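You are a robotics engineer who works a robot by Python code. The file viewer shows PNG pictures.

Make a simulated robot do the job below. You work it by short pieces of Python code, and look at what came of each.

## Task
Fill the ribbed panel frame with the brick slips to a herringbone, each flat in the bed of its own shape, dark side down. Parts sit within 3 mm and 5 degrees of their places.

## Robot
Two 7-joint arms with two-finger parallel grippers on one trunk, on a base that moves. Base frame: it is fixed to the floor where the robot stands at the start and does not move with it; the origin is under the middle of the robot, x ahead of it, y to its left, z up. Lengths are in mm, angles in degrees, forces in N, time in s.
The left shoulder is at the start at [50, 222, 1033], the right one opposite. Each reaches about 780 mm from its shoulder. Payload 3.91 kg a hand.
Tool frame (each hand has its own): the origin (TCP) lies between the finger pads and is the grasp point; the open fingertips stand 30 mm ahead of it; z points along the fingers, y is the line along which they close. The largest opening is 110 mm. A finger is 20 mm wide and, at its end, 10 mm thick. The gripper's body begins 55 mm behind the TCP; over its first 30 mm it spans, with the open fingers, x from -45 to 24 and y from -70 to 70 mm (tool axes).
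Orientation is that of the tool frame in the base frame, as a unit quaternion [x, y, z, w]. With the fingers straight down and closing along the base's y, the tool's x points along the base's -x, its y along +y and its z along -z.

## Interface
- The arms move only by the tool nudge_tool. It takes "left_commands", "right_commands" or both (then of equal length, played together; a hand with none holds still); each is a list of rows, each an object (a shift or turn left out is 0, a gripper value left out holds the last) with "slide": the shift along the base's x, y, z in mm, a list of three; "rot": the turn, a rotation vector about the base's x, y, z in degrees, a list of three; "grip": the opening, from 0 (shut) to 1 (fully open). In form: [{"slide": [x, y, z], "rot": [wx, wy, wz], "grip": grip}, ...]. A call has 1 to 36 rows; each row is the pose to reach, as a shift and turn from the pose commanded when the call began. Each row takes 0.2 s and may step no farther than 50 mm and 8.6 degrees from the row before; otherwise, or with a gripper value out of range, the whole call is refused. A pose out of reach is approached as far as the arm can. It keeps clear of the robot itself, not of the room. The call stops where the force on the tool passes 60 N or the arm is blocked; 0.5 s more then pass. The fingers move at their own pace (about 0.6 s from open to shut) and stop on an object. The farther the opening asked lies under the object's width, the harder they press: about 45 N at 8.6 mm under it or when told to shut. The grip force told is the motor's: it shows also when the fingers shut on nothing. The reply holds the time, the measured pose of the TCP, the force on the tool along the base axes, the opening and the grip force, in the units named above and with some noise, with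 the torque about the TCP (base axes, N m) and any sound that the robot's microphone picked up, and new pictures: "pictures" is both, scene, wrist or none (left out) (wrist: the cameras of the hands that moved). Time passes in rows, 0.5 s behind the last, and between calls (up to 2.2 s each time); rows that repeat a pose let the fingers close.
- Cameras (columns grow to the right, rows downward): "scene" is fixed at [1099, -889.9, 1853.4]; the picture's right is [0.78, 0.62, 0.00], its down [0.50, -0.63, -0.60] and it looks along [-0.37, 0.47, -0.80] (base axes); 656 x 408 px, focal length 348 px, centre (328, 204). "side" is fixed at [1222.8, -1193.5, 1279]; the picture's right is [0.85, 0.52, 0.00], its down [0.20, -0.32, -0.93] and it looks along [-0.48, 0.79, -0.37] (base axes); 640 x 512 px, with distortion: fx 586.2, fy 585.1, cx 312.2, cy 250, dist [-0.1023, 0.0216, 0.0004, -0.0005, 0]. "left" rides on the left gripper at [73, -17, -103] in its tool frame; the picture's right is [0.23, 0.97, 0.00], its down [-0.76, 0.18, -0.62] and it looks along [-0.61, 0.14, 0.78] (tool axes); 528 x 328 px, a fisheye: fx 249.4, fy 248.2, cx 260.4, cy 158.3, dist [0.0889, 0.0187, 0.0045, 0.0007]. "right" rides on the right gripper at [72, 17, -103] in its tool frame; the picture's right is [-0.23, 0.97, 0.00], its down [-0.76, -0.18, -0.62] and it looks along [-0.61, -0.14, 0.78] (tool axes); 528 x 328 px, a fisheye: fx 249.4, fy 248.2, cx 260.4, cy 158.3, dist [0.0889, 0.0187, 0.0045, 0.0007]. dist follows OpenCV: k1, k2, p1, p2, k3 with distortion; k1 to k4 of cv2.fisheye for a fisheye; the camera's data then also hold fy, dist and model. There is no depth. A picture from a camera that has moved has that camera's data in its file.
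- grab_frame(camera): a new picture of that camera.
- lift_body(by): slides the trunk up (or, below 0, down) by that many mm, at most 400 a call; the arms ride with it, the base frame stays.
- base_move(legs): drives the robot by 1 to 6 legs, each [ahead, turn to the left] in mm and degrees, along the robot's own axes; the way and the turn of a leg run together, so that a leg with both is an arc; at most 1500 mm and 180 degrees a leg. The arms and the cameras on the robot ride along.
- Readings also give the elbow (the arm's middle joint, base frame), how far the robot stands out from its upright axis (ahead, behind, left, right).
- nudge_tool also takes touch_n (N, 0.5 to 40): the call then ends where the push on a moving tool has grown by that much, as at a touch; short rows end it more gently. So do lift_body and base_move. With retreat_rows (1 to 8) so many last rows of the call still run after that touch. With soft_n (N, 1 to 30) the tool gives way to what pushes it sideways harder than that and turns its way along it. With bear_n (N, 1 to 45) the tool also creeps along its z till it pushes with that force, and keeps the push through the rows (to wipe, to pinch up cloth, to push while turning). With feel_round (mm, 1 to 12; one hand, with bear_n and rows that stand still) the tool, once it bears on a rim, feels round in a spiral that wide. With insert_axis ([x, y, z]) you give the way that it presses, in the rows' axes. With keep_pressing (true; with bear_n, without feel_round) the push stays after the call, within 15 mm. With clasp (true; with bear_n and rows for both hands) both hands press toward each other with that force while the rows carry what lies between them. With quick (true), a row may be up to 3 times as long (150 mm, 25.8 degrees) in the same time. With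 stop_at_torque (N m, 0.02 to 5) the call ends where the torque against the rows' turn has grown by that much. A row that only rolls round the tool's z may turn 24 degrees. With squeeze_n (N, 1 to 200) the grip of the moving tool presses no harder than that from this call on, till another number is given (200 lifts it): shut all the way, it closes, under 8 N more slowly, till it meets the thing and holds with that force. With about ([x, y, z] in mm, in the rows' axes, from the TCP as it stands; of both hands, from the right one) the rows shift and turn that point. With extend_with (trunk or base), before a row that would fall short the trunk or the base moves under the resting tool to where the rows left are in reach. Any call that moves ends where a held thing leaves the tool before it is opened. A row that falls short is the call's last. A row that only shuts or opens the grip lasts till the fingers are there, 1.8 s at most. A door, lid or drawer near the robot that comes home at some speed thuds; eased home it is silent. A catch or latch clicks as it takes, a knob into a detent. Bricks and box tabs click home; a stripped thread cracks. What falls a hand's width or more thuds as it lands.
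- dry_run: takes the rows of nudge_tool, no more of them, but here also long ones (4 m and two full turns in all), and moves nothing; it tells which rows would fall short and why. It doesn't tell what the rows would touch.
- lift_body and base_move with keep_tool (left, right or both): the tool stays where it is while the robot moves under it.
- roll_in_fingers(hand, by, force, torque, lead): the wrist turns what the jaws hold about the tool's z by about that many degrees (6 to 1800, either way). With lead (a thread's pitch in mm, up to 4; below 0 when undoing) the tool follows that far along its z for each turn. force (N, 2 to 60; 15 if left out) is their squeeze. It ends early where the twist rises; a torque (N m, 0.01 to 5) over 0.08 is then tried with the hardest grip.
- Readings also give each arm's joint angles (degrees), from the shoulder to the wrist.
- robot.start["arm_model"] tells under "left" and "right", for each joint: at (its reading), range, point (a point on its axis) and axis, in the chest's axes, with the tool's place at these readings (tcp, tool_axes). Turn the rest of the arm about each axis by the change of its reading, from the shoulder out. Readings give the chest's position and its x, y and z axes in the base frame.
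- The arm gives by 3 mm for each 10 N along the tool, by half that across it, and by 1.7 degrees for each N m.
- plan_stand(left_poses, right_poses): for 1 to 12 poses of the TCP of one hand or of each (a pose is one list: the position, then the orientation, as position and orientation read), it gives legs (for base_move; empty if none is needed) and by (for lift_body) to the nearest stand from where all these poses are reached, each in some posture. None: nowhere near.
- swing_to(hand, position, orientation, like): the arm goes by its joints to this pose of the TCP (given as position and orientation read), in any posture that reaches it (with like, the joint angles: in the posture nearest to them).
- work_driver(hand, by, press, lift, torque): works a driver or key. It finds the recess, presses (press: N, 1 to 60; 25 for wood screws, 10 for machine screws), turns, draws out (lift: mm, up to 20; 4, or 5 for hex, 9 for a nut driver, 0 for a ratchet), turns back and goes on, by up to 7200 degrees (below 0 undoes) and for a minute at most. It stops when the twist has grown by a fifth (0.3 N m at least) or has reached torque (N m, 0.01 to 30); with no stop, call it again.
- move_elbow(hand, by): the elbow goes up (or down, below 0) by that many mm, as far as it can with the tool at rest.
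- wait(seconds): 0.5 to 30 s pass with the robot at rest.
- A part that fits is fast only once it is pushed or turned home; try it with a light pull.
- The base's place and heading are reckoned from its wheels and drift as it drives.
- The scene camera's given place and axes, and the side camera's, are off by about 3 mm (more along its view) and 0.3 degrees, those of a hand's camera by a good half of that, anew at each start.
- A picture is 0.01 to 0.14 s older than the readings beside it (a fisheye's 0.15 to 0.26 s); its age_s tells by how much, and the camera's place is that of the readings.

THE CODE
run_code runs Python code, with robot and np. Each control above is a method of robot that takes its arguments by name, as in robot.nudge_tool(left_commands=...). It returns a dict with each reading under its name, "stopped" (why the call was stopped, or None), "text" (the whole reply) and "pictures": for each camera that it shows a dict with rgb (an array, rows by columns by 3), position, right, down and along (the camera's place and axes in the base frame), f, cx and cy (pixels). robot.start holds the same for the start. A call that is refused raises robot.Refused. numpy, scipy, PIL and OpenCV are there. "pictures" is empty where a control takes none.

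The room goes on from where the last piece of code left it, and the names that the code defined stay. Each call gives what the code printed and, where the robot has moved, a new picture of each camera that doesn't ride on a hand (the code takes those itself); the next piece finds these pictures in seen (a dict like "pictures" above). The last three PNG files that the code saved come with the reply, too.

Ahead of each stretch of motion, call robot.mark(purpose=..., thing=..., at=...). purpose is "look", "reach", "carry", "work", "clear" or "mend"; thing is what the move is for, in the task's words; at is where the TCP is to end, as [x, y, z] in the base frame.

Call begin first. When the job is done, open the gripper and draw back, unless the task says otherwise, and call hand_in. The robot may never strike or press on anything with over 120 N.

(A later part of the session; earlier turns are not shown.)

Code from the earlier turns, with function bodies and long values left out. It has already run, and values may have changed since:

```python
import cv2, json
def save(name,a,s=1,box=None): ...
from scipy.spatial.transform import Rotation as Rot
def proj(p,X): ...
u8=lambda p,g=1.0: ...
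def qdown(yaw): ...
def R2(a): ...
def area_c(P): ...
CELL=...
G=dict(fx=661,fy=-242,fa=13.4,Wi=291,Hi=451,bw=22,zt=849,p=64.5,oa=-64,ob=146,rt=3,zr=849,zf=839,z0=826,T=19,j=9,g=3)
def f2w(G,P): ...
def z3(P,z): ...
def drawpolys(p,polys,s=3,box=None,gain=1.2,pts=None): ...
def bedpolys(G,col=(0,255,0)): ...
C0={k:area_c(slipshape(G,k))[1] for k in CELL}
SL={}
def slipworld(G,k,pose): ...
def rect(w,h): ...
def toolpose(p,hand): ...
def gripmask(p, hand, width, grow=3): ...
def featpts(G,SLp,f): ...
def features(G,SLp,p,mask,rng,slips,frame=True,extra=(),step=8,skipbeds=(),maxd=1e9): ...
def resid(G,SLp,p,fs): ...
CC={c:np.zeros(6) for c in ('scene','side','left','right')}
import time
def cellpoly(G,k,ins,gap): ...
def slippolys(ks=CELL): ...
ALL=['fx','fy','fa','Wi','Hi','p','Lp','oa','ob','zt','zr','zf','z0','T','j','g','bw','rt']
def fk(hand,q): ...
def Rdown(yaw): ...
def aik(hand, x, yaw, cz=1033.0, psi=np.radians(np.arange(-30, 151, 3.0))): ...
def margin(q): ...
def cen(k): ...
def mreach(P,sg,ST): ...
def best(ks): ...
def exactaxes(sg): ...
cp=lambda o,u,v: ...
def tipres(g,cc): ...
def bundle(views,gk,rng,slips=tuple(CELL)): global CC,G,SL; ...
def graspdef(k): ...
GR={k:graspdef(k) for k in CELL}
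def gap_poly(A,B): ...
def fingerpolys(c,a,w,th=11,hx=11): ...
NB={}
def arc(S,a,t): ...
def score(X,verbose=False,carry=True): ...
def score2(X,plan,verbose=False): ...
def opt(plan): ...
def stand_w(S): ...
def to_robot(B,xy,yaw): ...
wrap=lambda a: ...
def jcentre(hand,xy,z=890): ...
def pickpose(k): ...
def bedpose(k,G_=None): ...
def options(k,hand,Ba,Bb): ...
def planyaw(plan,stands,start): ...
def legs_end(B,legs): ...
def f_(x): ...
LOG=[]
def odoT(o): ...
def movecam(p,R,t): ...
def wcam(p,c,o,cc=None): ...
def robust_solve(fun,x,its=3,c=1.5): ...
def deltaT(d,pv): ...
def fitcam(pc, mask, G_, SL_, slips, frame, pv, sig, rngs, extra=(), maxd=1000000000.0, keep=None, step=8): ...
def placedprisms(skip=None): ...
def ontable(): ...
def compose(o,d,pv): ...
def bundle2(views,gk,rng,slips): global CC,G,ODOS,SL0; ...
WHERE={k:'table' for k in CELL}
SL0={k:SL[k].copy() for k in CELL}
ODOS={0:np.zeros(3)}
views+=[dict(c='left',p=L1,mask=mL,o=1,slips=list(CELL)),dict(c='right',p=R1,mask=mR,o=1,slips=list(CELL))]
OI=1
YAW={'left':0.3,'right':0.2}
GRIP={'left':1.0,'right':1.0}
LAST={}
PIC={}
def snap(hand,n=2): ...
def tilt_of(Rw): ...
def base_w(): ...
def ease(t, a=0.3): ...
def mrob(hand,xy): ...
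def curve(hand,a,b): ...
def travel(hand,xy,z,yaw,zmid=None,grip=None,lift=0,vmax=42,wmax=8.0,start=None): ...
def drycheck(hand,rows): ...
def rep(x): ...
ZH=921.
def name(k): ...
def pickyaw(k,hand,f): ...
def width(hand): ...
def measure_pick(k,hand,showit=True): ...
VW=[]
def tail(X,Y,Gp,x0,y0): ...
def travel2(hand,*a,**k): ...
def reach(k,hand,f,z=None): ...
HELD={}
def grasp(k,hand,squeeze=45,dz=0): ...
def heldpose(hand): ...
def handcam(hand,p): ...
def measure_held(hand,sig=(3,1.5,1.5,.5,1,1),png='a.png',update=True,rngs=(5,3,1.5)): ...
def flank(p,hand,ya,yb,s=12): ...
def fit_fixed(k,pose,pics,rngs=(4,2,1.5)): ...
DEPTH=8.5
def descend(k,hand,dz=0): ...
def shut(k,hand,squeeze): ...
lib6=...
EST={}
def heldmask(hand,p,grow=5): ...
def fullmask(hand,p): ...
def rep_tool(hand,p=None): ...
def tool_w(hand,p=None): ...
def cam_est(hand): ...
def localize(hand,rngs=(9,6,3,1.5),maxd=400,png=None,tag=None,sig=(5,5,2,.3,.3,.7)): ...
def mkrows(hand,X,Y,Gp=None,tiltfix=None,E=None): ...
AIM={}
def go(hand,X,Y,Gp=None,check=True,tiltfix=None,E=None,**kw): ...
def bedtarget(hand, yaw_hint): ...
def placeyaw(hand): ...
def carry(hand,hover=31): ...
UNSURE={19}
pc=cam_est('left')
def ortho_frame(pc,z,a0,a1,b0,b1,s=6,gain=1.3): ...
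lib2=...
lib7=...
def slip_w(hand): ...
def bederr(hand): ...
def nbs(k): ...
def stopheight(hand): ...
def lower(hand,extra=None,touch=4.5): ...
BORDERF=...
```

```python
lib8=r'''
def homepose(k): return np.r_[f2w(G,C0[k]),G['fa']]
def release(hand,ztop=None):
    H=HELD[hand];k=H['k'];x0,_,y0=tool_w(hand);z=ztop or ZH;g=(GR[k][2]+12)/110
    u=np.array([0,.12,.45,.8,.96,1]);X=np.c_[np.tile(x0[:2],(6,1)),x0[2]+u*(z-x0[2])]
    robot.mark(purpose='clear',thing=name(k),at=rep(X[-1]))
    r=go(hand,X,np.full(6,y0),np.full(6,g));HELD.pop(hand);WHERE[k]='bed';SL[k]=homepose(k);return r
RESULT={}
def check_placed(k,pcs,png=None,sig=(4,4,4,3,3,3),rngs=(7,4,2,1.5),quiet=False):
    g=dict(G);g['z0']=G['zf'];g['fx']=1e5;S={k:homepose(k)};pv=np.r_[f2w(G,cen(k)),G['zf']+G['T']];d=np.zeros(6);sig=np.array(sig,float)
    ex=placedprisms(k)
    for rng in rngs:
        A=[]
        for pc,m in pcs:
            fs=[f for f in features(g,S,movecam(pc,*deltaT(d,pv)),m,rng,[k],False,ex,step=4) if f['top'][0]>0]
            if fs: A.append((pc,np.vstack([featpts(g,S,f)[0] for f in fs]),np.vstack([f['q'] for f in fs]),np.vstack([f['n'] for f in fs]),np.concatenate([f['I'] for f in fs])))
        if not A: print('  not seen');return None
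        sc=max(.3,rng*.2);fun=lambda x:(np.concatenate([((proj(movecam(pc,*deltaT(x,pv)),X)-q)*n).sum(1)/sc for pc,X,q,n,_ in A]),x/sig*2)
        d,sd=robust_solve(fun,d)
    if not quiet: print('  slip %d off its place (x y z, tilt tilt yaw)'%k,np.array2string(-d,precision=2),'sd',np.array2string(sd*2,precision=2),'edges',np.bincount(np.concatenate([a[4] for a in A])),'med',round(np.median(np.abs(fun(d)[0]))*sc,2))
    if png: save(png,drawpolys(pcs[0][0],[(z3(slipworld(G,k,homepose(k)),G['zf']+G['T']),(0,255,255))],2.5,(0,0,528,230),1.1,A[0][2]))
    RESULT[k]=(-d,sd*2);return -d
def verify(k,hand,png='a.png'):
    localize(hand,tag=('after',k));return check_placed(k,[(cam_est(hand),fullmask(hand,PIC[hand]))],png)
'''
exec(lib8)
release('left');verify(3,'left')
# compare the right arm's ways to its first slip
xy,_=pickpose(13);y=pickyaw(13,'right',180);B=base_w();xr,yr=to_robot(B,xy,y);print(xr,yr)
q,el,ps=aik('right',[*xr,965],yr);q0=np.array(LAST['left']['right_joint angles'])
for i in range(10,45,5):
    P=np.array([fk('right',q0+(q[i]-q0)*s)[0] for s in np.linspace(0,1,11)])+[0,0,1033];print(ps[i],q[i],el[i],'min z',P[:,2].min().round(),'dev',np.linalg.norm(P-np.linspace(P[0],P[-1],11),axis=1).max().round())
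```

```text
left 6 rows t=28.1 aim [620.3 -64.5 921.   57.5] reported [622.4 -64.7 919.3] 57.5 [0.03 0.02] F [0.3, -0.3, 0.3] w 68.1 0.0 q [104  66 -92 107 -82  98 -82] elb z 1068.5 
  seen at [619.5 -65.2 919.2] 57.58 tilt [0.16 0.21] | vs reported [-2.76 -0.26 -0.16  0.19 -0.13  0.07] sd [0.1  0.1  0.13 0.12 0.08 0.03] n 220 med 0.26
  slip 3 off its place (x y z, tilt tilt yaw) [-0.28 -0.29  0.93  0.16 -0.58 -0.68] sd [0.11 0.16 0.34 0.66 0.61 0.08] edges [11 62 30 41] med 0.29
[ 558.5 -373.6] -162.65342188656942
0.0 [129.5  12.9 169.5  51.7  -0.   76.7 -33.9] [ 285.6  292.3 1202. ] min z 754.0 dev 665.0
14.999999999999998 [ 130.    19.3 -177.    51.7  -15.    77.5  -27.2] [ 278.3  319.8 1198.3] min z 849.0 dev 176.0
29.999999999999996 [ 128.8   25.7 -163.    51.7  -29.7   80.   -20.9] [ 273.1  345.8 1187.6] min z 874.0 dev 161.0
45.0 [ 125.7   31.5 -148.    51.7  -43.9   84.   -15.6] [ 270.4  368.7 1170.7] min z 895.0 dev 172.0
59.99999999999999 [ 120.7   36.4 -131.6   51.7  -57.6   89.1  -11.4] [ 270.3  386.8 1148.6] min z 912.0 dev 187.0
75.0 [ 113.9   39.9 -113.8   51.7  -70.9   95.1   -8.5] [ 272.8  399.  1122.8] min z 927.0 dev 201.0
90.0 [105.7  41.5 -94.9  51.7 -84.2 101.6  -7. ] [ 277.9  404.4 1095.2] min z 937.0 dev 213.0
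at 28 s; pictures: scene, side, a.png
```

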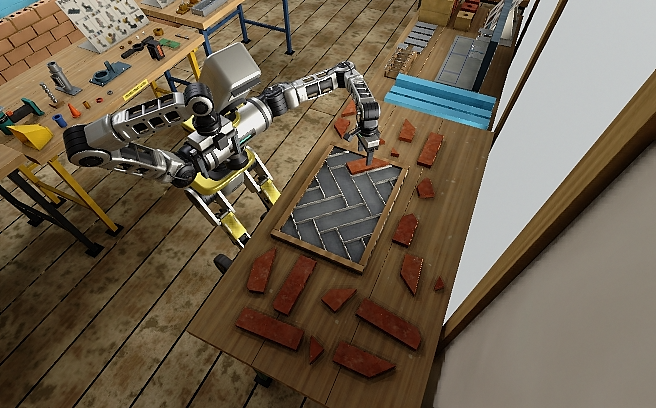

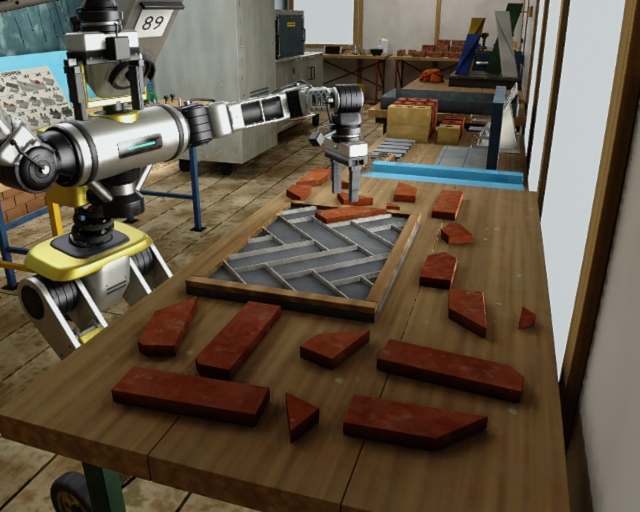

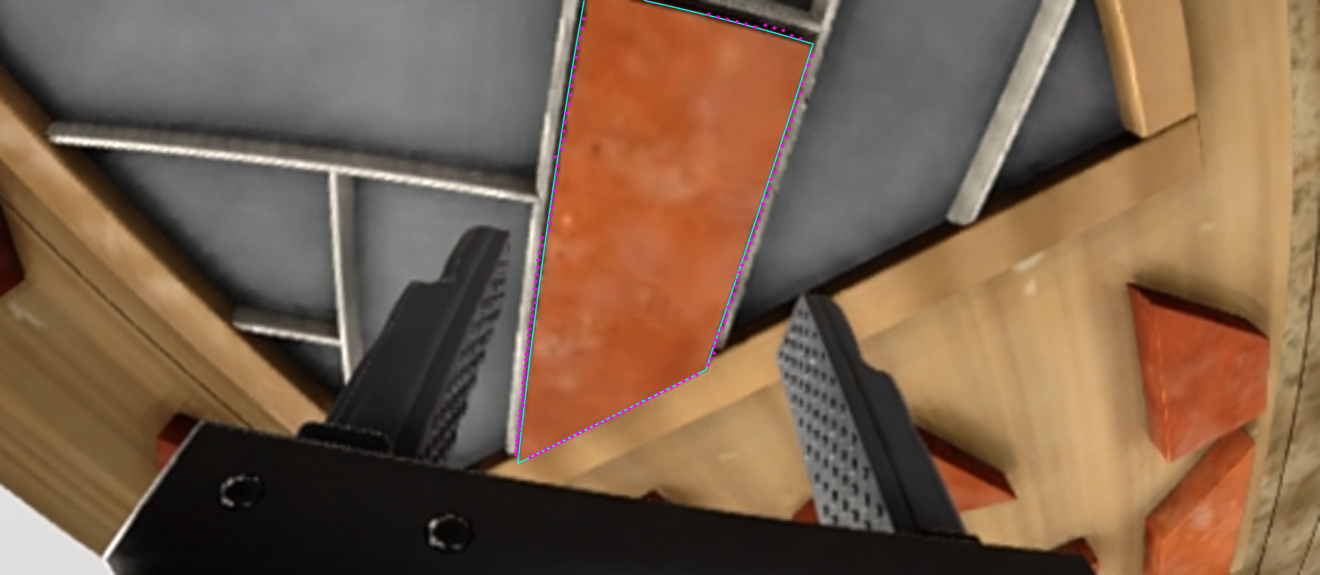

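```python
lib9=r'''
def measure_pick(k,hand,png='a.png',tag=True):
    localize(hand,tag=('pick',k) if tag else None)
    p=PIC[hand];m=fullmask(hand,p);pc=cam_est(hand);xy,a=pickpose(k);pv=np.r_[xy,G['z0']+G['T']]
    others=[(slipworld(G,j,SL[j]),G['z0'],G['z0']+G['T']) for j in ontable() if j!=k]
    d,sd,fs,med=fitcam(pc,m,G,SL,[k],False,pv,[3,3,.05,.01,.01,3],(9,5,3,1.5) if k in UNSURE else (4,3,1.5),others,step=4)
    R,t=deltaT(np.array([d[0],d[1],0,0,0,d[5]]),pv);c=R.T@(np.r_[SL[k][:2],0]-t);SL[k]=np.r_[c[:2],SL[k][2]-d[5]]
    x,_,y=tool_w(hand);xy,a=pickpose(k)
    print('  slip %d vs model'%k,np.array2string(-d[[0,1,5]],precision=2),'sd',np.array2string(sd[[0,1,5]],precision=2),'edges',np.bincount(np.concatenate([f['I'] for f in fs])),'med',round(med,2),'| in hand frame',np.array2string(np.r_[(xy-x[:2])@R2(y),(a-y+90)%180-90],precision=2),'depth',round(G['z0']+G['T']+30-x[2],2))
    if png: save(png,drawpolys(pc,slippolys(ontable()),2.5,(0,0,528,230),1.1,np.vstack([f['q'] for f in fs])))
    return d,sd,med
def descend(k,hand,dz=0):
    x0,Rw,y0=tool_w(hand);xy,a=pickpose(k);y=y0+(a-y0+90)%180-90;z=G['z0']+G['T']+30-DEPTH+dz;tl=tilt_of(Rw)
    u=np.array([.1,.36,.68,.9,.98,1]);h=np.array([.25,.65,.92,1,1,1])
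    X=np.c_[x0[:2]+h[:,None]*(xy-x0[:2]),x0[2]+u*(z-x0[2])];Y=y0+h*(y-y0)
    E=0.6*np.array([-tl[1],tl[0],0]) if np.hypot(*tl)>.4 else None
    return go(hand,X,Y,None,tiltfix=h,E=E)
def shut(k,hand,squeeze):
    x,Rw,yy=tool_w(hand);xy,a=pickpose(k);fl=round(((yy-a)%360)/180)%2
    r=robot.nudge_tool(**{hand+'_commands':[dict(grip=0.0)]},squeeze_n=squeeze);LAST[hand]=r;GRIP[hand]=0.;snap(hand)
    M=Rw@Rdown(0).T;rel=M.T@(np.r_[xy,G['z0']+G['T']]-x);up=M.T@np.array([0,0,1.])
    HELD[hand]=dict(k=k,flip=180*fl,d=np.array([rel[0],0,rel[2],0,np.degrees(up[0]),0]));WHERE[k]='held'
    print('  shut t=%.1f'%r['time'],'w',r[hand+'_gripper_width'],'of',round(GR[k][2],1),r[hand+'_finger_force'],'F',r[hand+'_contact_force'],r[hand+'_moment'],'predicted in hand',np.array2string(HELD[hand]['d'],precision=2),r['stopped'] or '')
    return r
'''
exec(lib9)
GR={k:graspdef(k) for k in CELL};G['zf']=838.5;DEPTH=8.0
reach(5,'left',0);measure_pick(5,'left');descend(5,'left');measure_pick(5,'left','b.png',False)
```

```text
left 18 rows t=31.8 aim [669.2  77.3 921.  156.1] reported [672.2  76.5 922.6] 156.2 [-0.2   0.01] F [0.2, 0.4, -0.3] w 48.7 0.0 q [105  67 -97  78 -86  99 -13] elb z 1068.0 
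  seen at [666.   74.9 921.2] 155.63 tilt [-0.24  0.03] | vs reported [-6.28 -1.6  -1.38  0.02  0.05 -0.59] sd [0.06 0.1  0.1  0.05 0.08 0.03] n 295 med 0.19
  slip 5 vs model [-0.23  0.17  0.04] sd [0.18 0.11 0.49] edges [24 18 12] med 0.06 | in hand frame [-1.67 -3.61  0.52] depth -49.37
  left 6 rows t=33.2 aim [669.   77.5 863.8 156.2] reported [673.8  81.4 865.3] 156.7 [-0.35  0.11] F [0.5, -0.2, -0.4] w 48.7 0.0 q [ 99  68 -98  78 -87  91 -13] elb z 1050.8 
  seen at [668.7  78.6 866. ] 156.64 tilt [-0.44  0.02] | vs reported [-5.14 -2.88  0.69 -0.09  0.1  -0.04] sd [0.06 0.07 0.1  0.06 0.12 0.03] n 219 med 0.17
  slip 5 vs model [-0.06  0.04 -0.7 ] sd [0.14 0.1  0.43] edges [24 11 12] med 0.22 | in hand frame [-0.59  0.85 -1.19] depth 5.84
at 33 s; pictures: scene, side, a.png, b.png
```

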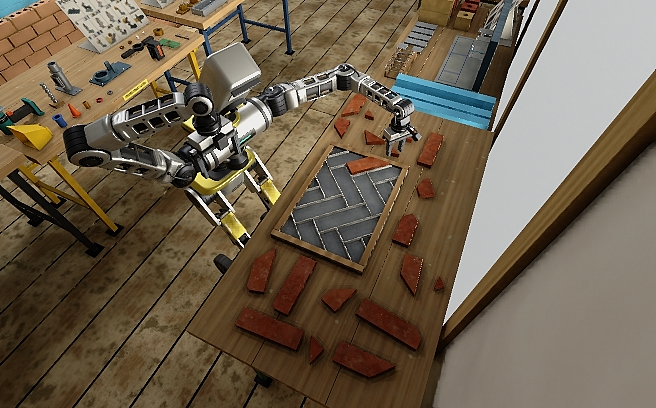

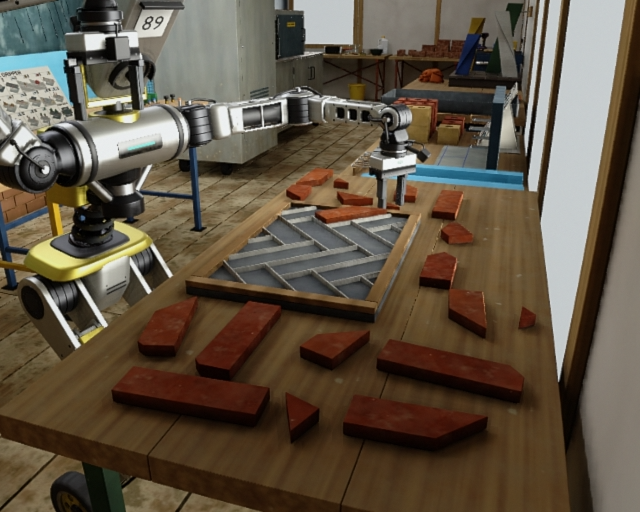

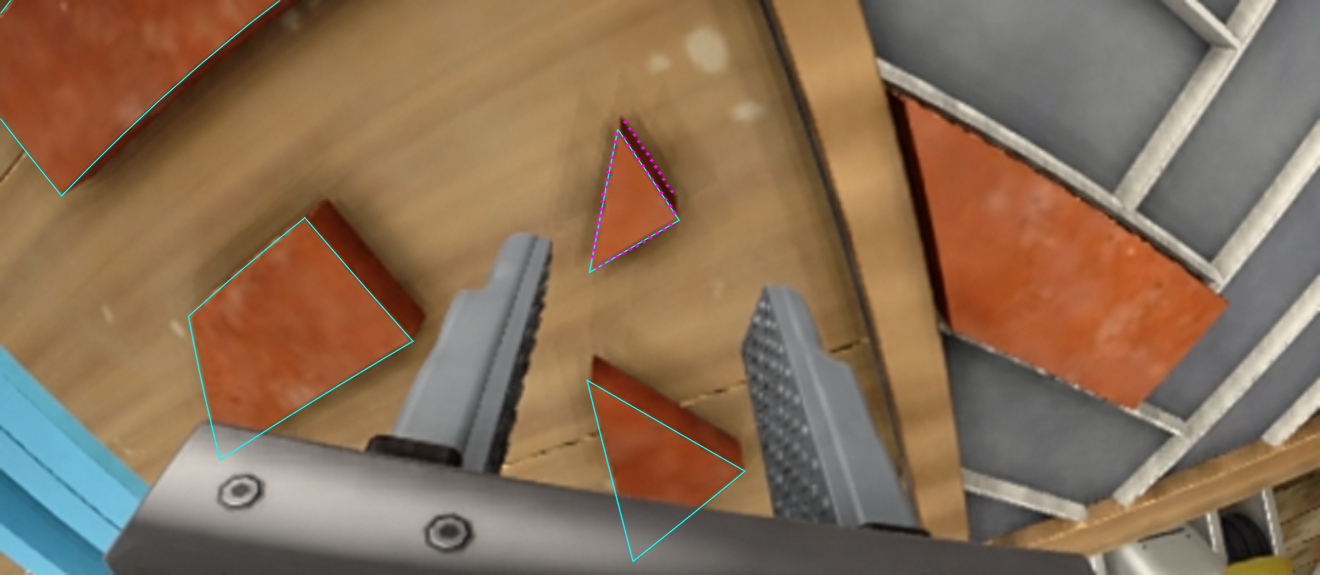

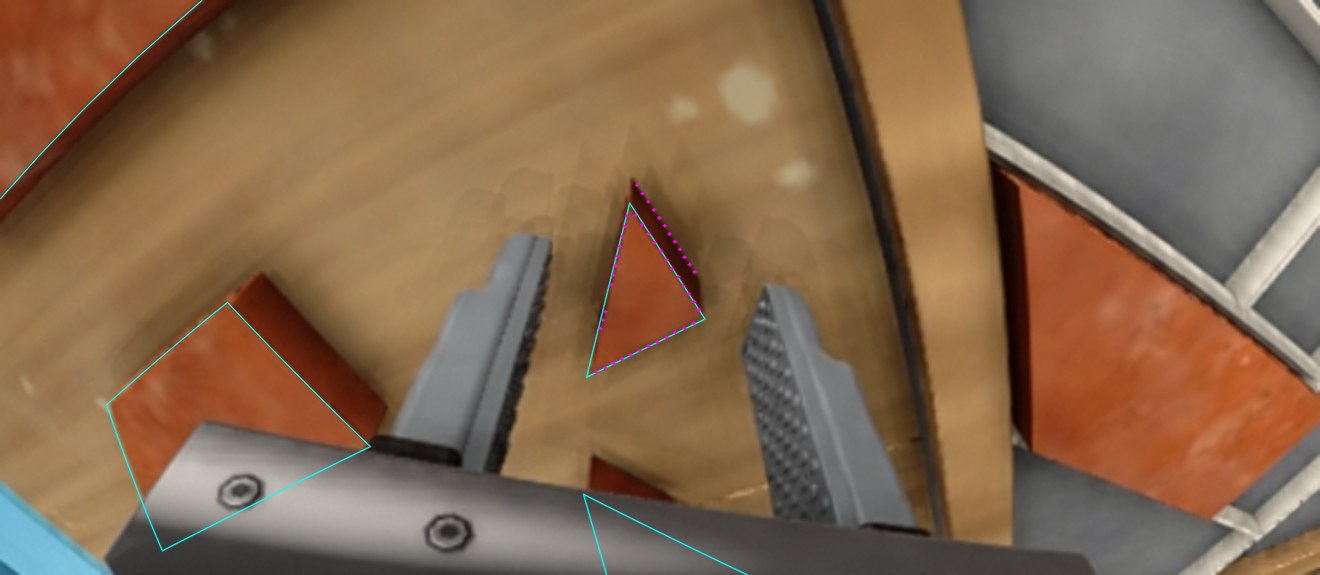

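```python
lib10=r'''
def shut(k,hand,squeeze,deeper=0.):
    x,Rw,yy=tool_w(hand);xy,a=pickpose(k);fl=round(((yy-a)%360)/180)%2
    rows=[dict(slide=[0,0,-deeper]),dict(slide=[0,0,-deeper],grip=0.0)] if deeper else [dict(grip=0.0)];x=x-[0,0,deeper]
    r=robot.nudge_tool(**{hand+'_commands':rows},squeeze_n=squeeze);LAST[hand]=r;GRIP[hand]=0.;snap(hand)
    M=Rw@Rdown(0).T;rel=M.T@(np.r_[xy,G['z0']+G['T']]-x);up=M.T@np.array([0,0,1.])
    HELD[hand]=dict(k=k,flip=180*fl,d=np.array([rel[0],0,rel[2],0,np.degrees(up[0]),0]));WHERE[k]='held'
    print('  shut t=%.1f'%r['time'],'w',r[hand+'_gripper_width'],'of',round(GR[k][2],1),r[hand+'_finger_force'],'F',r[hand+'_contact_force'],r[hand+'_moment'],'predicted in hand',np.array2string(HELD[hand]['d'],precision=2),r['stopped'] or '')
    return r
'''
exec(lib10)
shut(5,'left',6,2.0);localize('left');print('top from TCP by the table',G['z0']+G['T']-tool_w('left')[0][2]);measure_held('left',update=False)
save('b.png',u8(PIC['left'],1.3),10,(200,55,320,175))
```

```text
shut t=35.3 w 23.4 of 24.0 7.2 F [0.2, -0.6, 0.6] [-0.02, 0.02, 0.01] predicted in hand [ -0.75   0.   -22.16   0.     0.41   0.  ] 
  seen at [669.5  78.9 862.2] 156.65 tilt [-0.2   0.11] | vs reported [-4.56 -1.82 -0.69 -0.07  0.02  0.03] sd [0.07 0.1  0.11 0.08 0.13 0.04] n 186 med 0.17
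top from TCP by the table -20.384642340448295
  in hand [  0.59  -0.63 -21.88   0.01  -0.    -0.09] sd [0.68 0.28 1.18 0.5  0.92 0.57] edges [8 3 8] med 0.05
at 35 s; pictures: scene, side, a.png, b.png
```

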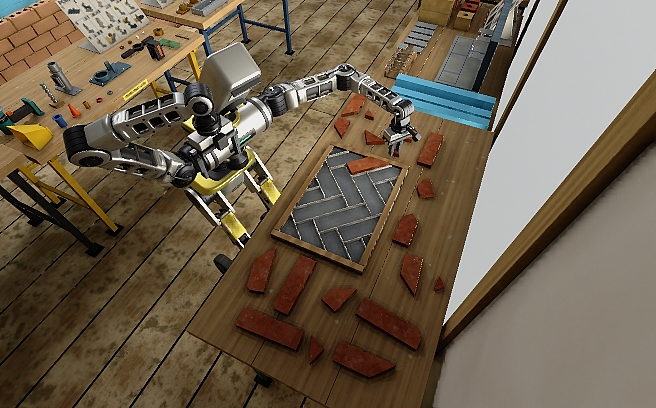

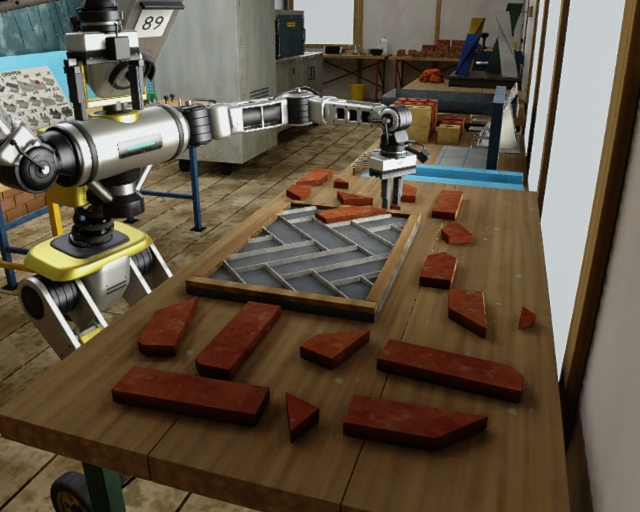

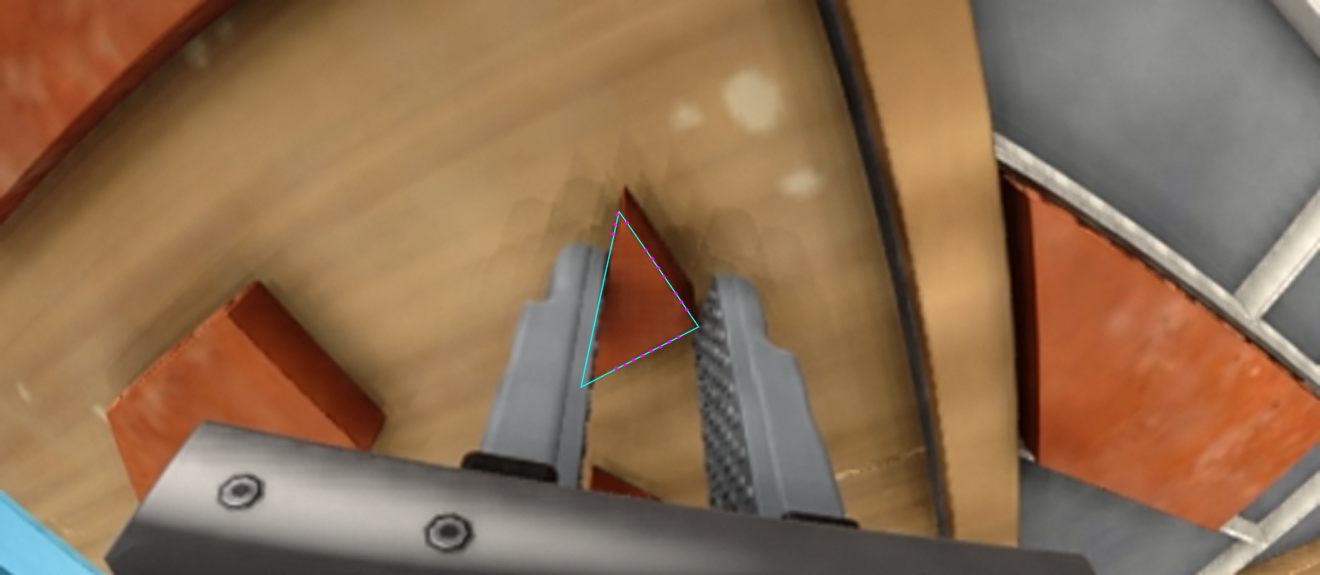

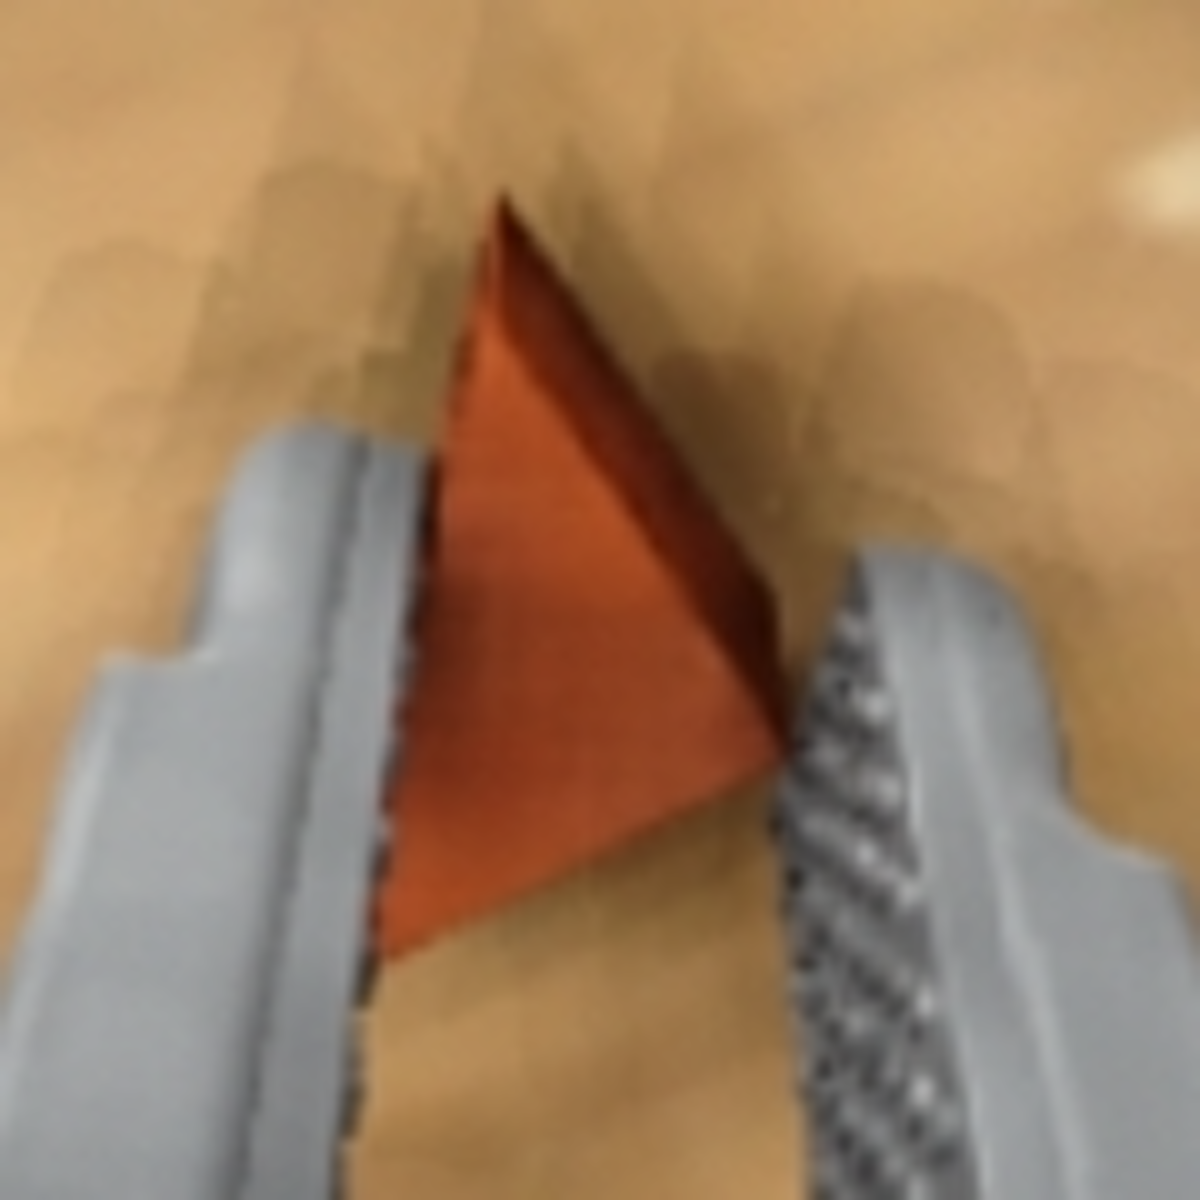

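```python
lib11=r'''
def settle(hand):
    r=robot.wait(seconds=0.5);LAST[hand]=r;snap(hand);return r
def after_shut(hand,png='a.png'):
    localize(hand);H=HELD[hand];x,Rw,y=tool_w(hand);M=Rw@Rdown(0).T;xy,a=pickpose(H['k'])
    rel=M.T@(np.r_[xy,G['z0']+G['T']]-x);up=M.T@np.array([0,0,1.]);H['d']=np.array([rel[0],-.4*(hand=='left'),rel[2],-np.degrees(up[1]),np.degrees(up[0]),0])
    print('  by the table',np.array2string(H['d'],precision=2),'depth',round(30+rel[2],1))
    return measure_held(hand,sig=(1,1.5,.3,.2,.2,1),png=png)
def over_bed(hand):
    k=HELD[hand]['k'];r=settle(hand);measure_held(hand,sig=(.7,.7,.4,.4,.7,.7),png='b.png');localize(hand,png='a.png',tag=('bed',k));e,ey,tl=bederr(hand)
    print('  F',r[hand+'_contact_force'],'w',r[hand+'_gripper_width'],'off bed',np.array2string(e,precision=2),round(ey,2),'slip tilt',np.array2string(tl,precision=2))
'''
exec(lib11)
after_shut('left',None);carry('left');over_bed('left')
```

```text
seen at [669.5  78.9 862.2] 156.65 tilt [-0.2   0.11] | vs reported [-4.56 -1.82 -0.69 -0.07  0.02  0.03] sd [0.07 0.1  0.11 0.08 0.13 0.04] n 186 med 0.17
  by the table [ -0.02  -0.4  -20.38   0.02   0.23   0.  ] depth 9.6
  in hand [ -0.22  -0.94 -20.42   0.     0.01  -0.33] sd [0.23 0.15 0.29 0.2  0.2  0.54] edges [8 3 8] med 0.06
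  left 15 rows t=38.5 aim [752.6 -60.  909.2 103.6] reported [756.5 -57.8 909.1] 103.5 [0.02 0.31] F [0.2, 0.3, 0.3] w 23.4 6.5 q [100  44 -95  67 -84  95 -54] elb z 1070.8 
  in hand [ -0.15  -1.11 -20.48  -0.     0.09  -0.33] sd [0.27 0.19 0.38 0.4  0.68 0.53] edges [4 3 8] med 0.12
  seen at [753.2 -59.7 908.7] 103.31 tilt [0.07 0.38] | vs reported [-2.94 -1.57 -0.22  0.08 -0.07 -0.16] sd [0.09 0.1  0.09 0.1  0.05 0.04] n 263 med 0.25
  F [-0.5, 0.0, 0.5] w 23.4 off bed [ 0.76  0.65 30.43] -0.31 slip tilt [-0.09 -0.29]
at 39 s; pictures: scene, side, b.png, a.png
```

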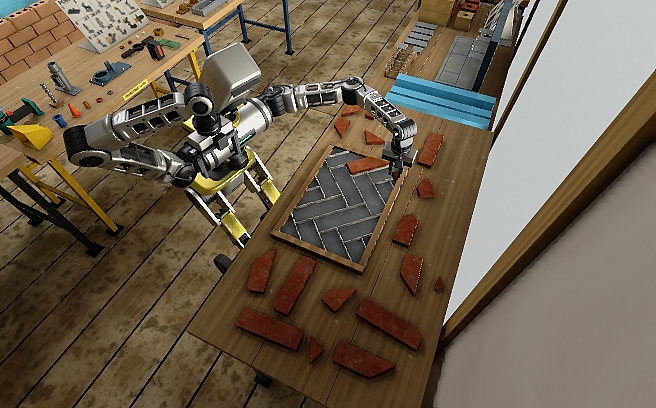

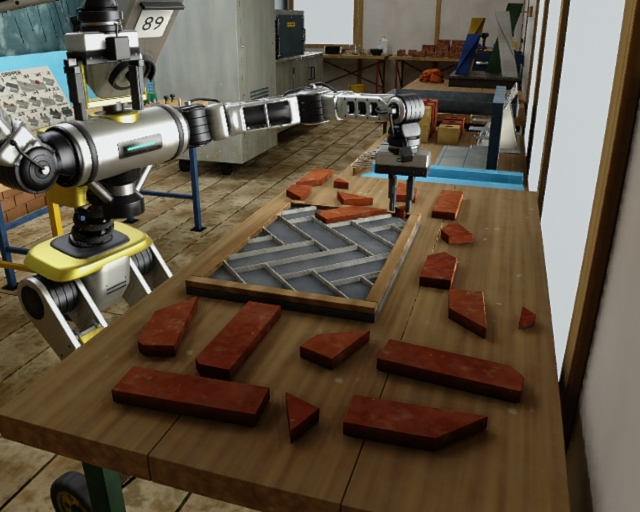

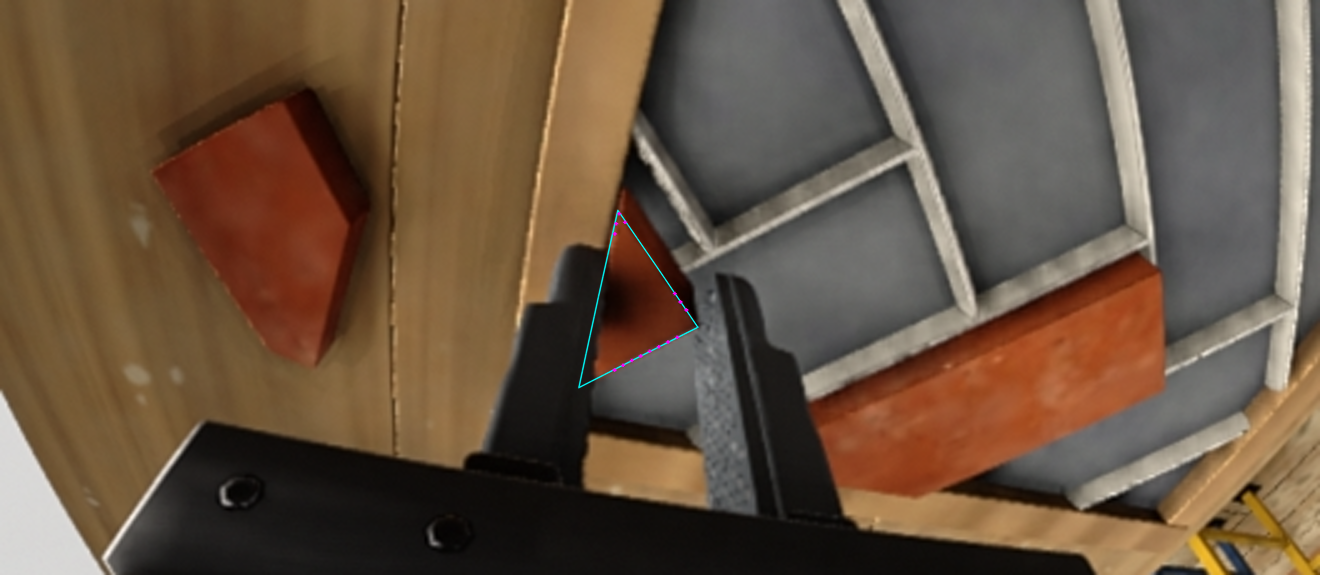

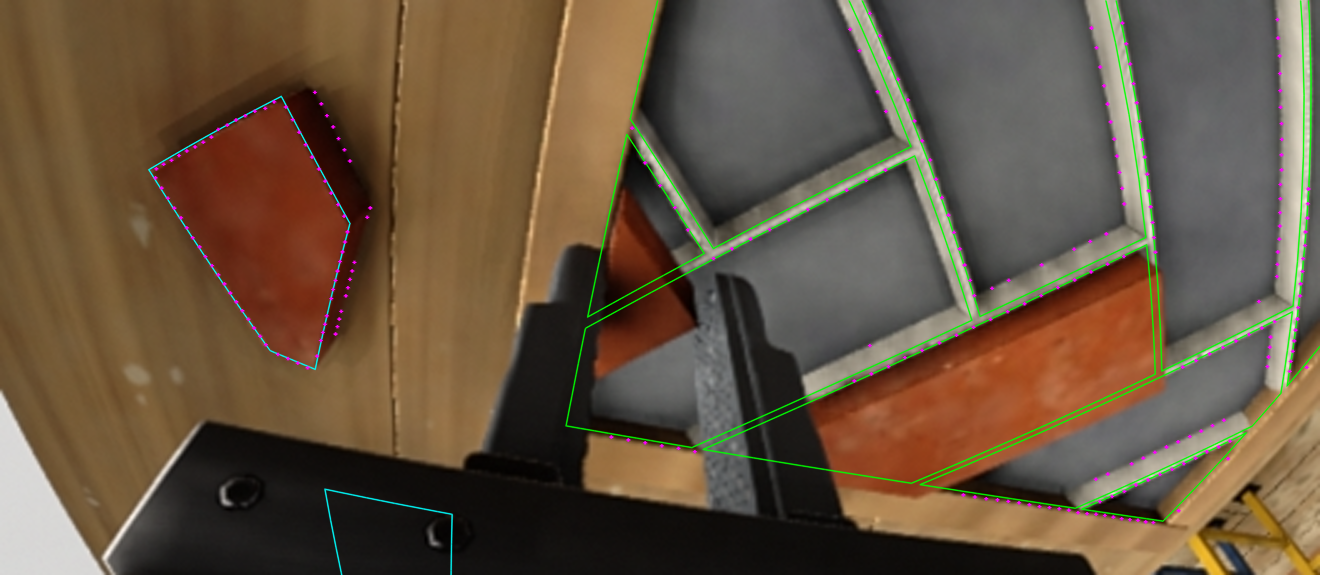

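```python
lib12=r'''
def vcam(v,cc,od,d):
    pc=wcam(v['p'],v['c'],od[v['o']],cc);return movecam(pc,*deltaT(d,v['pv'])) if 'd' in v else pc
def bundle3(vs,gk,slips,rng=1.5,its=2,cams=('scene','side','left','right')):
    global G,SL0,CC,ODOS
    for v in vs:
        v['fs']=features(G,SL0,vcam(v,CC,ODOS,v.get('d')),v['mask'],rng,v['slips'],True,v.get('extra',()),step=9,maxd=420 if 'd' in v else 1e9)
        v['ks']={f['k'] for f in v['fs'] if f['kind']=='slip'}
        v['kind']=np.concatenate([np.full(len(f['q']),{'slip':0,'rib':1,'bin':2,'bout':3}[f['kind']]+4*(f['top'][0]==0)) for f in v['fs']]);v['w']=np.concatenate([np.full(len(f['q']),f['w']) for f in v['fs']])
    keys=[('g',k,0) for k in gk]+[('s',k,i) for k in slips for i in range(3)]+[('c',c,i) for c in cams for i in range(6)]+[('o',1,i) for i in range(3)]+[('v',n,i) for n,v in enumerate(vs) if 'd' in v for i in range(6)]+[('b',j,i) for j in (0,1) for i in range(8)]
    P={'g':dict(G),'s':{k:SL0[k].copy() for k in SL0},'c':{c:CC[c].copy() for c in CC},'o':{o:ODOS[o].copy() for o in ODOS},'v':{n:v['d'].copy() for n,v in enumerate(vs) if 'd' in v},'b':{j:BIAS[j].copy() for j in (0,1)}}
    def addp(key,e):
        a,b,i=key
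        if a=='g': P[a][b]+=e
        else: P[a][b][i]+=e
    def rv(n):
        v=vs[n];return (resid(P['g'],P['s'],vcam(v,P['c'],P['o'],P['v'].get(n)),v['fs'])+P['b'][int(v['c'] in('left','right'))][v['kind']]*v['w'])/.3
    def prior(): return np.concatenate([P['c'][c]/np.array([3,3,4,.3,.3,.3])*(1.7 if c in('left','right') else 1)*3 for c in CC]+[tipres(P['g'],P['c'])]+[d/np.array([5,5,2,.25,.25,.4])*3 for d in P['v'].values()]+[b/.3*3 for b in P['b'].values()]+[[(P['g']['p']-P['g']['j']-56.9)/.1*3]])
    for it in range(its):
        R=[rv(n) for n in range(len(vs))];off=np.r_[0,np.cumsum([len(r) for r in R])];r=np.concatenate(R);pr=prior();J=np.zeros((len(r)+len(pr),len(keys)))
        for j,key in enumerate(keys):
            a,b,i=key;addp(key,1e-3)
            for n,v in enumerate(vs):
                if a in 'gb' or (a=='s' and b in v['ks']) or (a=='c' and b==v['c']) or (a=='o' and b==v['o']) or (a=='v' and b==n): J[off[n]:off[n+1],j]=(rv(n)-R[n])/1e-3
            J[len(r):,j]=(prior()-pr)/1e-3;addp(key,-1e-3)
        dx=np.zeros(len(keys))
        for _ in range(6):
            rr=r+J[:len(r)]@dx;w=np.r_[1/np.sqrt(1+(rr/1.5)**2),np.ones(len(pr))];A=J*w[:,None];dx=-np.linalg.solve(A.T@A+1e-2*np.eye(len(keys)),A.T@(np.r_[r,pr]*w))
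        for key,e in zip(keys,dx): addp(key,e)
    G,SL0,CC,ODOS=P['g'],P['s'],P['c'],P['o'];BIAS.update(P['b'])
    for n,d in P['v'].items(): vs[n]['d']=d
    print([round(np.median(np.abs(rv(n)))*.3,2) for n in range(len(vs))]);print({k:round(float(G[k]),2) for k in gk})
    for k in CELL:
        if WHERE[k]=='table' and k not in UNSURE: SL[k]=SL0[k].copy()
'''
exec(lib12);BIAS={0:np.zeros(8),1:np.zeros(8)}
Gold=dict(G);CCold={c:CC[c].copy() for c in CC}
vs=views+[v for v in VW if 'd' in v];print([v.get('tag') for v in vs]);t0=time.time()
for _ in range(2): bundle3(vs,ALL+['hy'],list(CELL))
print(time.time()-t0)
for c in CC: print(c,np.array2string(CC[c],precision=2))
print({j:np.array2string(b,precision=2) for j,b in BIAS.items()},ODOS);print({k:round(graspdef(k)[2],2) for k in (3,5,10,1,19)})
for v in vs[6:]: print(v['tag'],np.array2string(v['d'],precision=2))
```

```text
[None, None, None, None, None, None, ('bed', 3), ('down', 3), ('after', 3), ('pick', 5), ('bed', 5)]
[np.float64(0.11), np.float64(0.09), np.float64(0.11), np.float64(0.1), np.float64(0.11), np.float64(0.14), np.float64(0.12), np.float64(0.11), np.float64(0.14), np.float64(0.08), np.float64(0.11)]
{'fx': 659.54, 'fy': -242.02, 'fa': 13.26, 'Wi': 295.33, 'Hi': 460.59, 'p': 65.0, 'Lp': 202.05, 'oa': -67.56, 'ob': 154.95, 'zt': 848.63, 'zr': 846.12, 'zf': 836.55, 'z0': 821.64, 'T': 19.23, 'j': 8.17, 'g': 1.7, 'bw': 21.09, 'rt': 3.26, 'hy': 57.05}
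[np.float64(0.12), np.float64(0.1), np.float64(0.1), np.float64(0.1), np.float64(0.11), np.float64(0.13), np.float64(0.12), np.float64(0.11), np.float64(0.13), np.float64(0.08), np.float64(0.12)]
{'fx': 659.53, 'fy': -242.02, 'fa': 13.26, 'Wi': 295.4, 'Hi': 460.7, 'p': 65.0, 'Lp': 202.05, 'oa': -67.5, 'ob': 154.95, 'zt': 848.66, 'zr': 846.14, 'zf': 836.44, 'z0': 821.64, 'T': 19.24, 'j': 8.17, 'g': 1.83, 'bw': 21.05, 'rt': 3.26, 'hy': 57.05}
68.16743874549866
scene [-0.46  0.62 -7.17 -0.03  0.03 -0.11]
side [-1.79  0.42 -7.11  0.13 -0.13 -0.08]
left [-0.11 -0.32  1.19 -0.05 -0.15 -0.19]
right [ 1.94 -0.42  0.06  0.12 -0.17  0.13]
{0: '[-0.05 -0.2  -0.06  0.03 -0.01  0.12  0.    0.1 ]', 1: '[-0.03 -0.2  -0.14 -0.08 -0.14 -0.1   0.   -0.02]'} {0: array([0., 0., 0.]), 1: array([ 3.4,  5.4, -0.1])}
{3: np.float64(56.83), 5: np.float64(23.75), 10: np.float64(31.61), 1: np.float64(38.36), 19: np.float64(55.43)}
('bed', 3) [-1.13  0.9  -1.41  0.02  0.1  -0.07]
('down', 3) [-2.13  0.82 -0.34  0.08  0.11 -0.01]
('after', 3) [-2.16 -0.12 -0.18  0.08 -0.1   0.06]
('pick', 5) [-4.95 -0.78 -1.44 -0.01 -0.03 -0.61]
('bed', 5) [-1.89 -1.44 -0.05  0.1  -0.15 -0.06]
at 39 s; pictures: none, as the robot has not moved
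```

```python
G['zf']=837.1;G['g']=1.95;GR={k:graspdef(k) for k in CELL};SL[3]=homepose(3)
measure_held('left',sig=(.7,.7,.4,.4,.7,.7),png=None);localize('left');lower('left',extra=0.3)
def at_bed(hand):
    k=HELD[hand]['k'];measure_held(hand,sig=(.7,.7,.4,.4,.7,.7),png=None);localize(hand,png='a.png',tag=('down',k));e,ey,tl=bederr(hand)
    print('  off bed',np.array2string(e,precision=2),round(ey,2),'slip tilt',np.array2string(tl,precision=2),'stop height',round(stopheight(hand),1));return e,ey,tl
at_bed('left')
```

```text
in hand [ -0.17  -0.96 -20.53   0.     0.08  -0.36] sd [0.27 0.18 0.37 0.4  0.67 0.52] edges [4 3 8] med 0.1
  seen at [754.2 -60.4 908.8] 103.4 tilt [0.11 0.48] | vs reported [-1.79 -1.44 -0.11  0.19 -0.11 -0.07] sd [0.09 0.09 0.09 0.1  0.05 0.03] n 268 med 0.21
  off bed [ 0.93  0.46 31.96] -0.22 slip tilt [-0.13 -0.41] stop height 1.8 neighbours []
  left 9 rows t=41.1 aim [753.3 -60.8 879.  103.6] reported [756.2 -59.5 880. ] 103.6 [0.06 0.3 ] F [-0.7, 0.6, -0.6] w 23.4 7.4 q [ 97  44 -96  68 -85  91 -53] elb z 1062.0 
  in hand [ -0.12  -0.86 -20.57   0.     0.08  -0.34] sd [0.27 0.17 0.37 0.4  0.67 0.48] edges [5 3 8] med 0.1
  seen at [754.5 -61.  879.9] 103.41 tilt [0.18 0.39] | vs reported [-1.68 -1.44 -0.12  0.09 -0.11 -0.18] sd [0.1  0.08 0.08 0.11 0.05 0.05] n 191 med 0.19
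  off bed [ 1.13 -0.18  2.99] -0.19 slip tilt [-0.2  -0.31] stop height 1.7
at 41 s; pictures: scene, side, a.png
```

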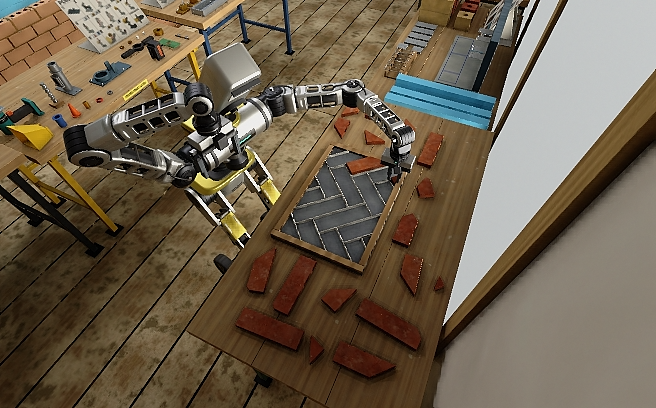

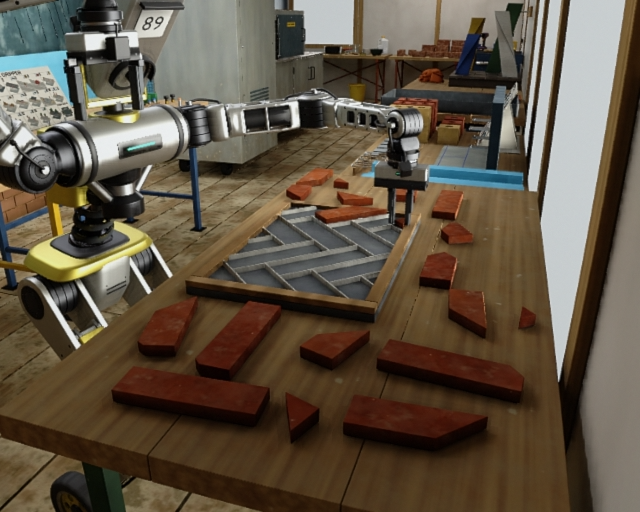

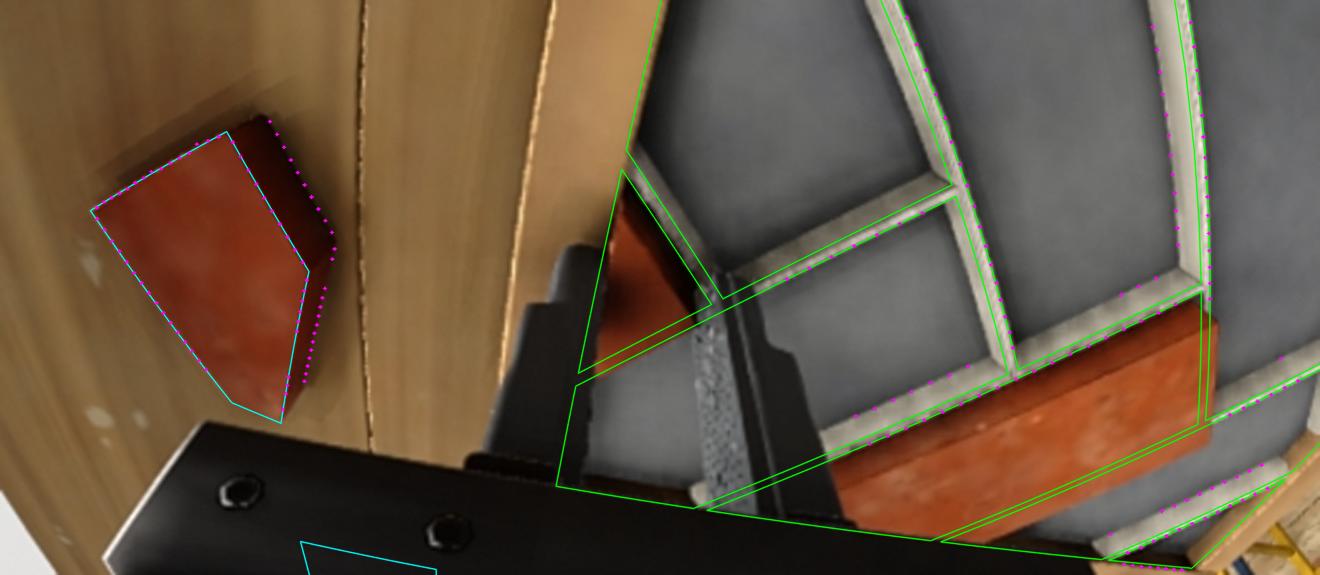

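```python
release('left');verify(5,'left','c.png')
reach(19,'left',0)
xy,_=pickpose(13);y=pickyaw(13,'right',180);xr,yr=to_robot(base_w(),xy,y)
q,el,ps=aik('right',[*xr,972],yr);like=q[np.argmin(np.abs(ps-63))];print(like)
robot.mark(purpose='reach',thing=name(13),at=rep(np.r_[xy,864]))
r=robot.swing_to(hand='right',position=rep(np.r_[xy,972]),orientation=qdown(y-ODOS[OI][2]),like=[float(a) for a in like]);print(r['text'])
LAST['right']=r;YAW['right']=y;LAST['left']=r
snap('left');measure_pick(19,'left')
snap('right');measure_pick(13,'right','b.png')
```

```text
left 6 rows t=43.0 aim [754.5 -61.  921.  103.4] reported [755.9 -60.7 921.5] 103.6 [0.17 0.28] F [1.0, 0.0, 0.2] w 35.5 0.0 q [101  43 -94  66 -84  96 -54] elb z 1075.8 
  seen at [753.8 -60.9 920.7] 103.44 tilt [0.15 0.42] | vs reported [-2.08 -0.01 -0.78  0.15  0.02 -0.11] sd [0.09 0.09 0.09 0.1  0.05 0.04] n 285 med 0.23
  slip 5 off its place (x y z, tilt tilt yaw) [ 2.07 -0.72  5.65  0.67 -0.94 -0.27] sd [0.31 0.84 1.75 1.94 2.41 0.43] edges [12 18 12] med 0.14
  left 15 rows t=46.1 aim [551.7  85.8 921.  176.3] reported [553.4  86.1 922.1] 176.4 [0.07 0.31] F [-0.3, 0.1, 0.1] w 79.1 0.1 q [107  90 -92 104 -86 104  11] elb z 1038.6 
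[ 119.9   36.7 -128.2   50.6  -60.    91.2  -11.2]
Traceback (most recent call last):
  File "code48", line 7, in <module>
    r=robot.swing_to(hand='right',position=rep(np.r_[xy,972]),orientation=qdown(y-ODOS[OI][2]),like=[float(a) for a in like]);print(r['text'])
Refused: it found no way there; nothing moved
at 46 s; pictures: scene, side, c.png
```

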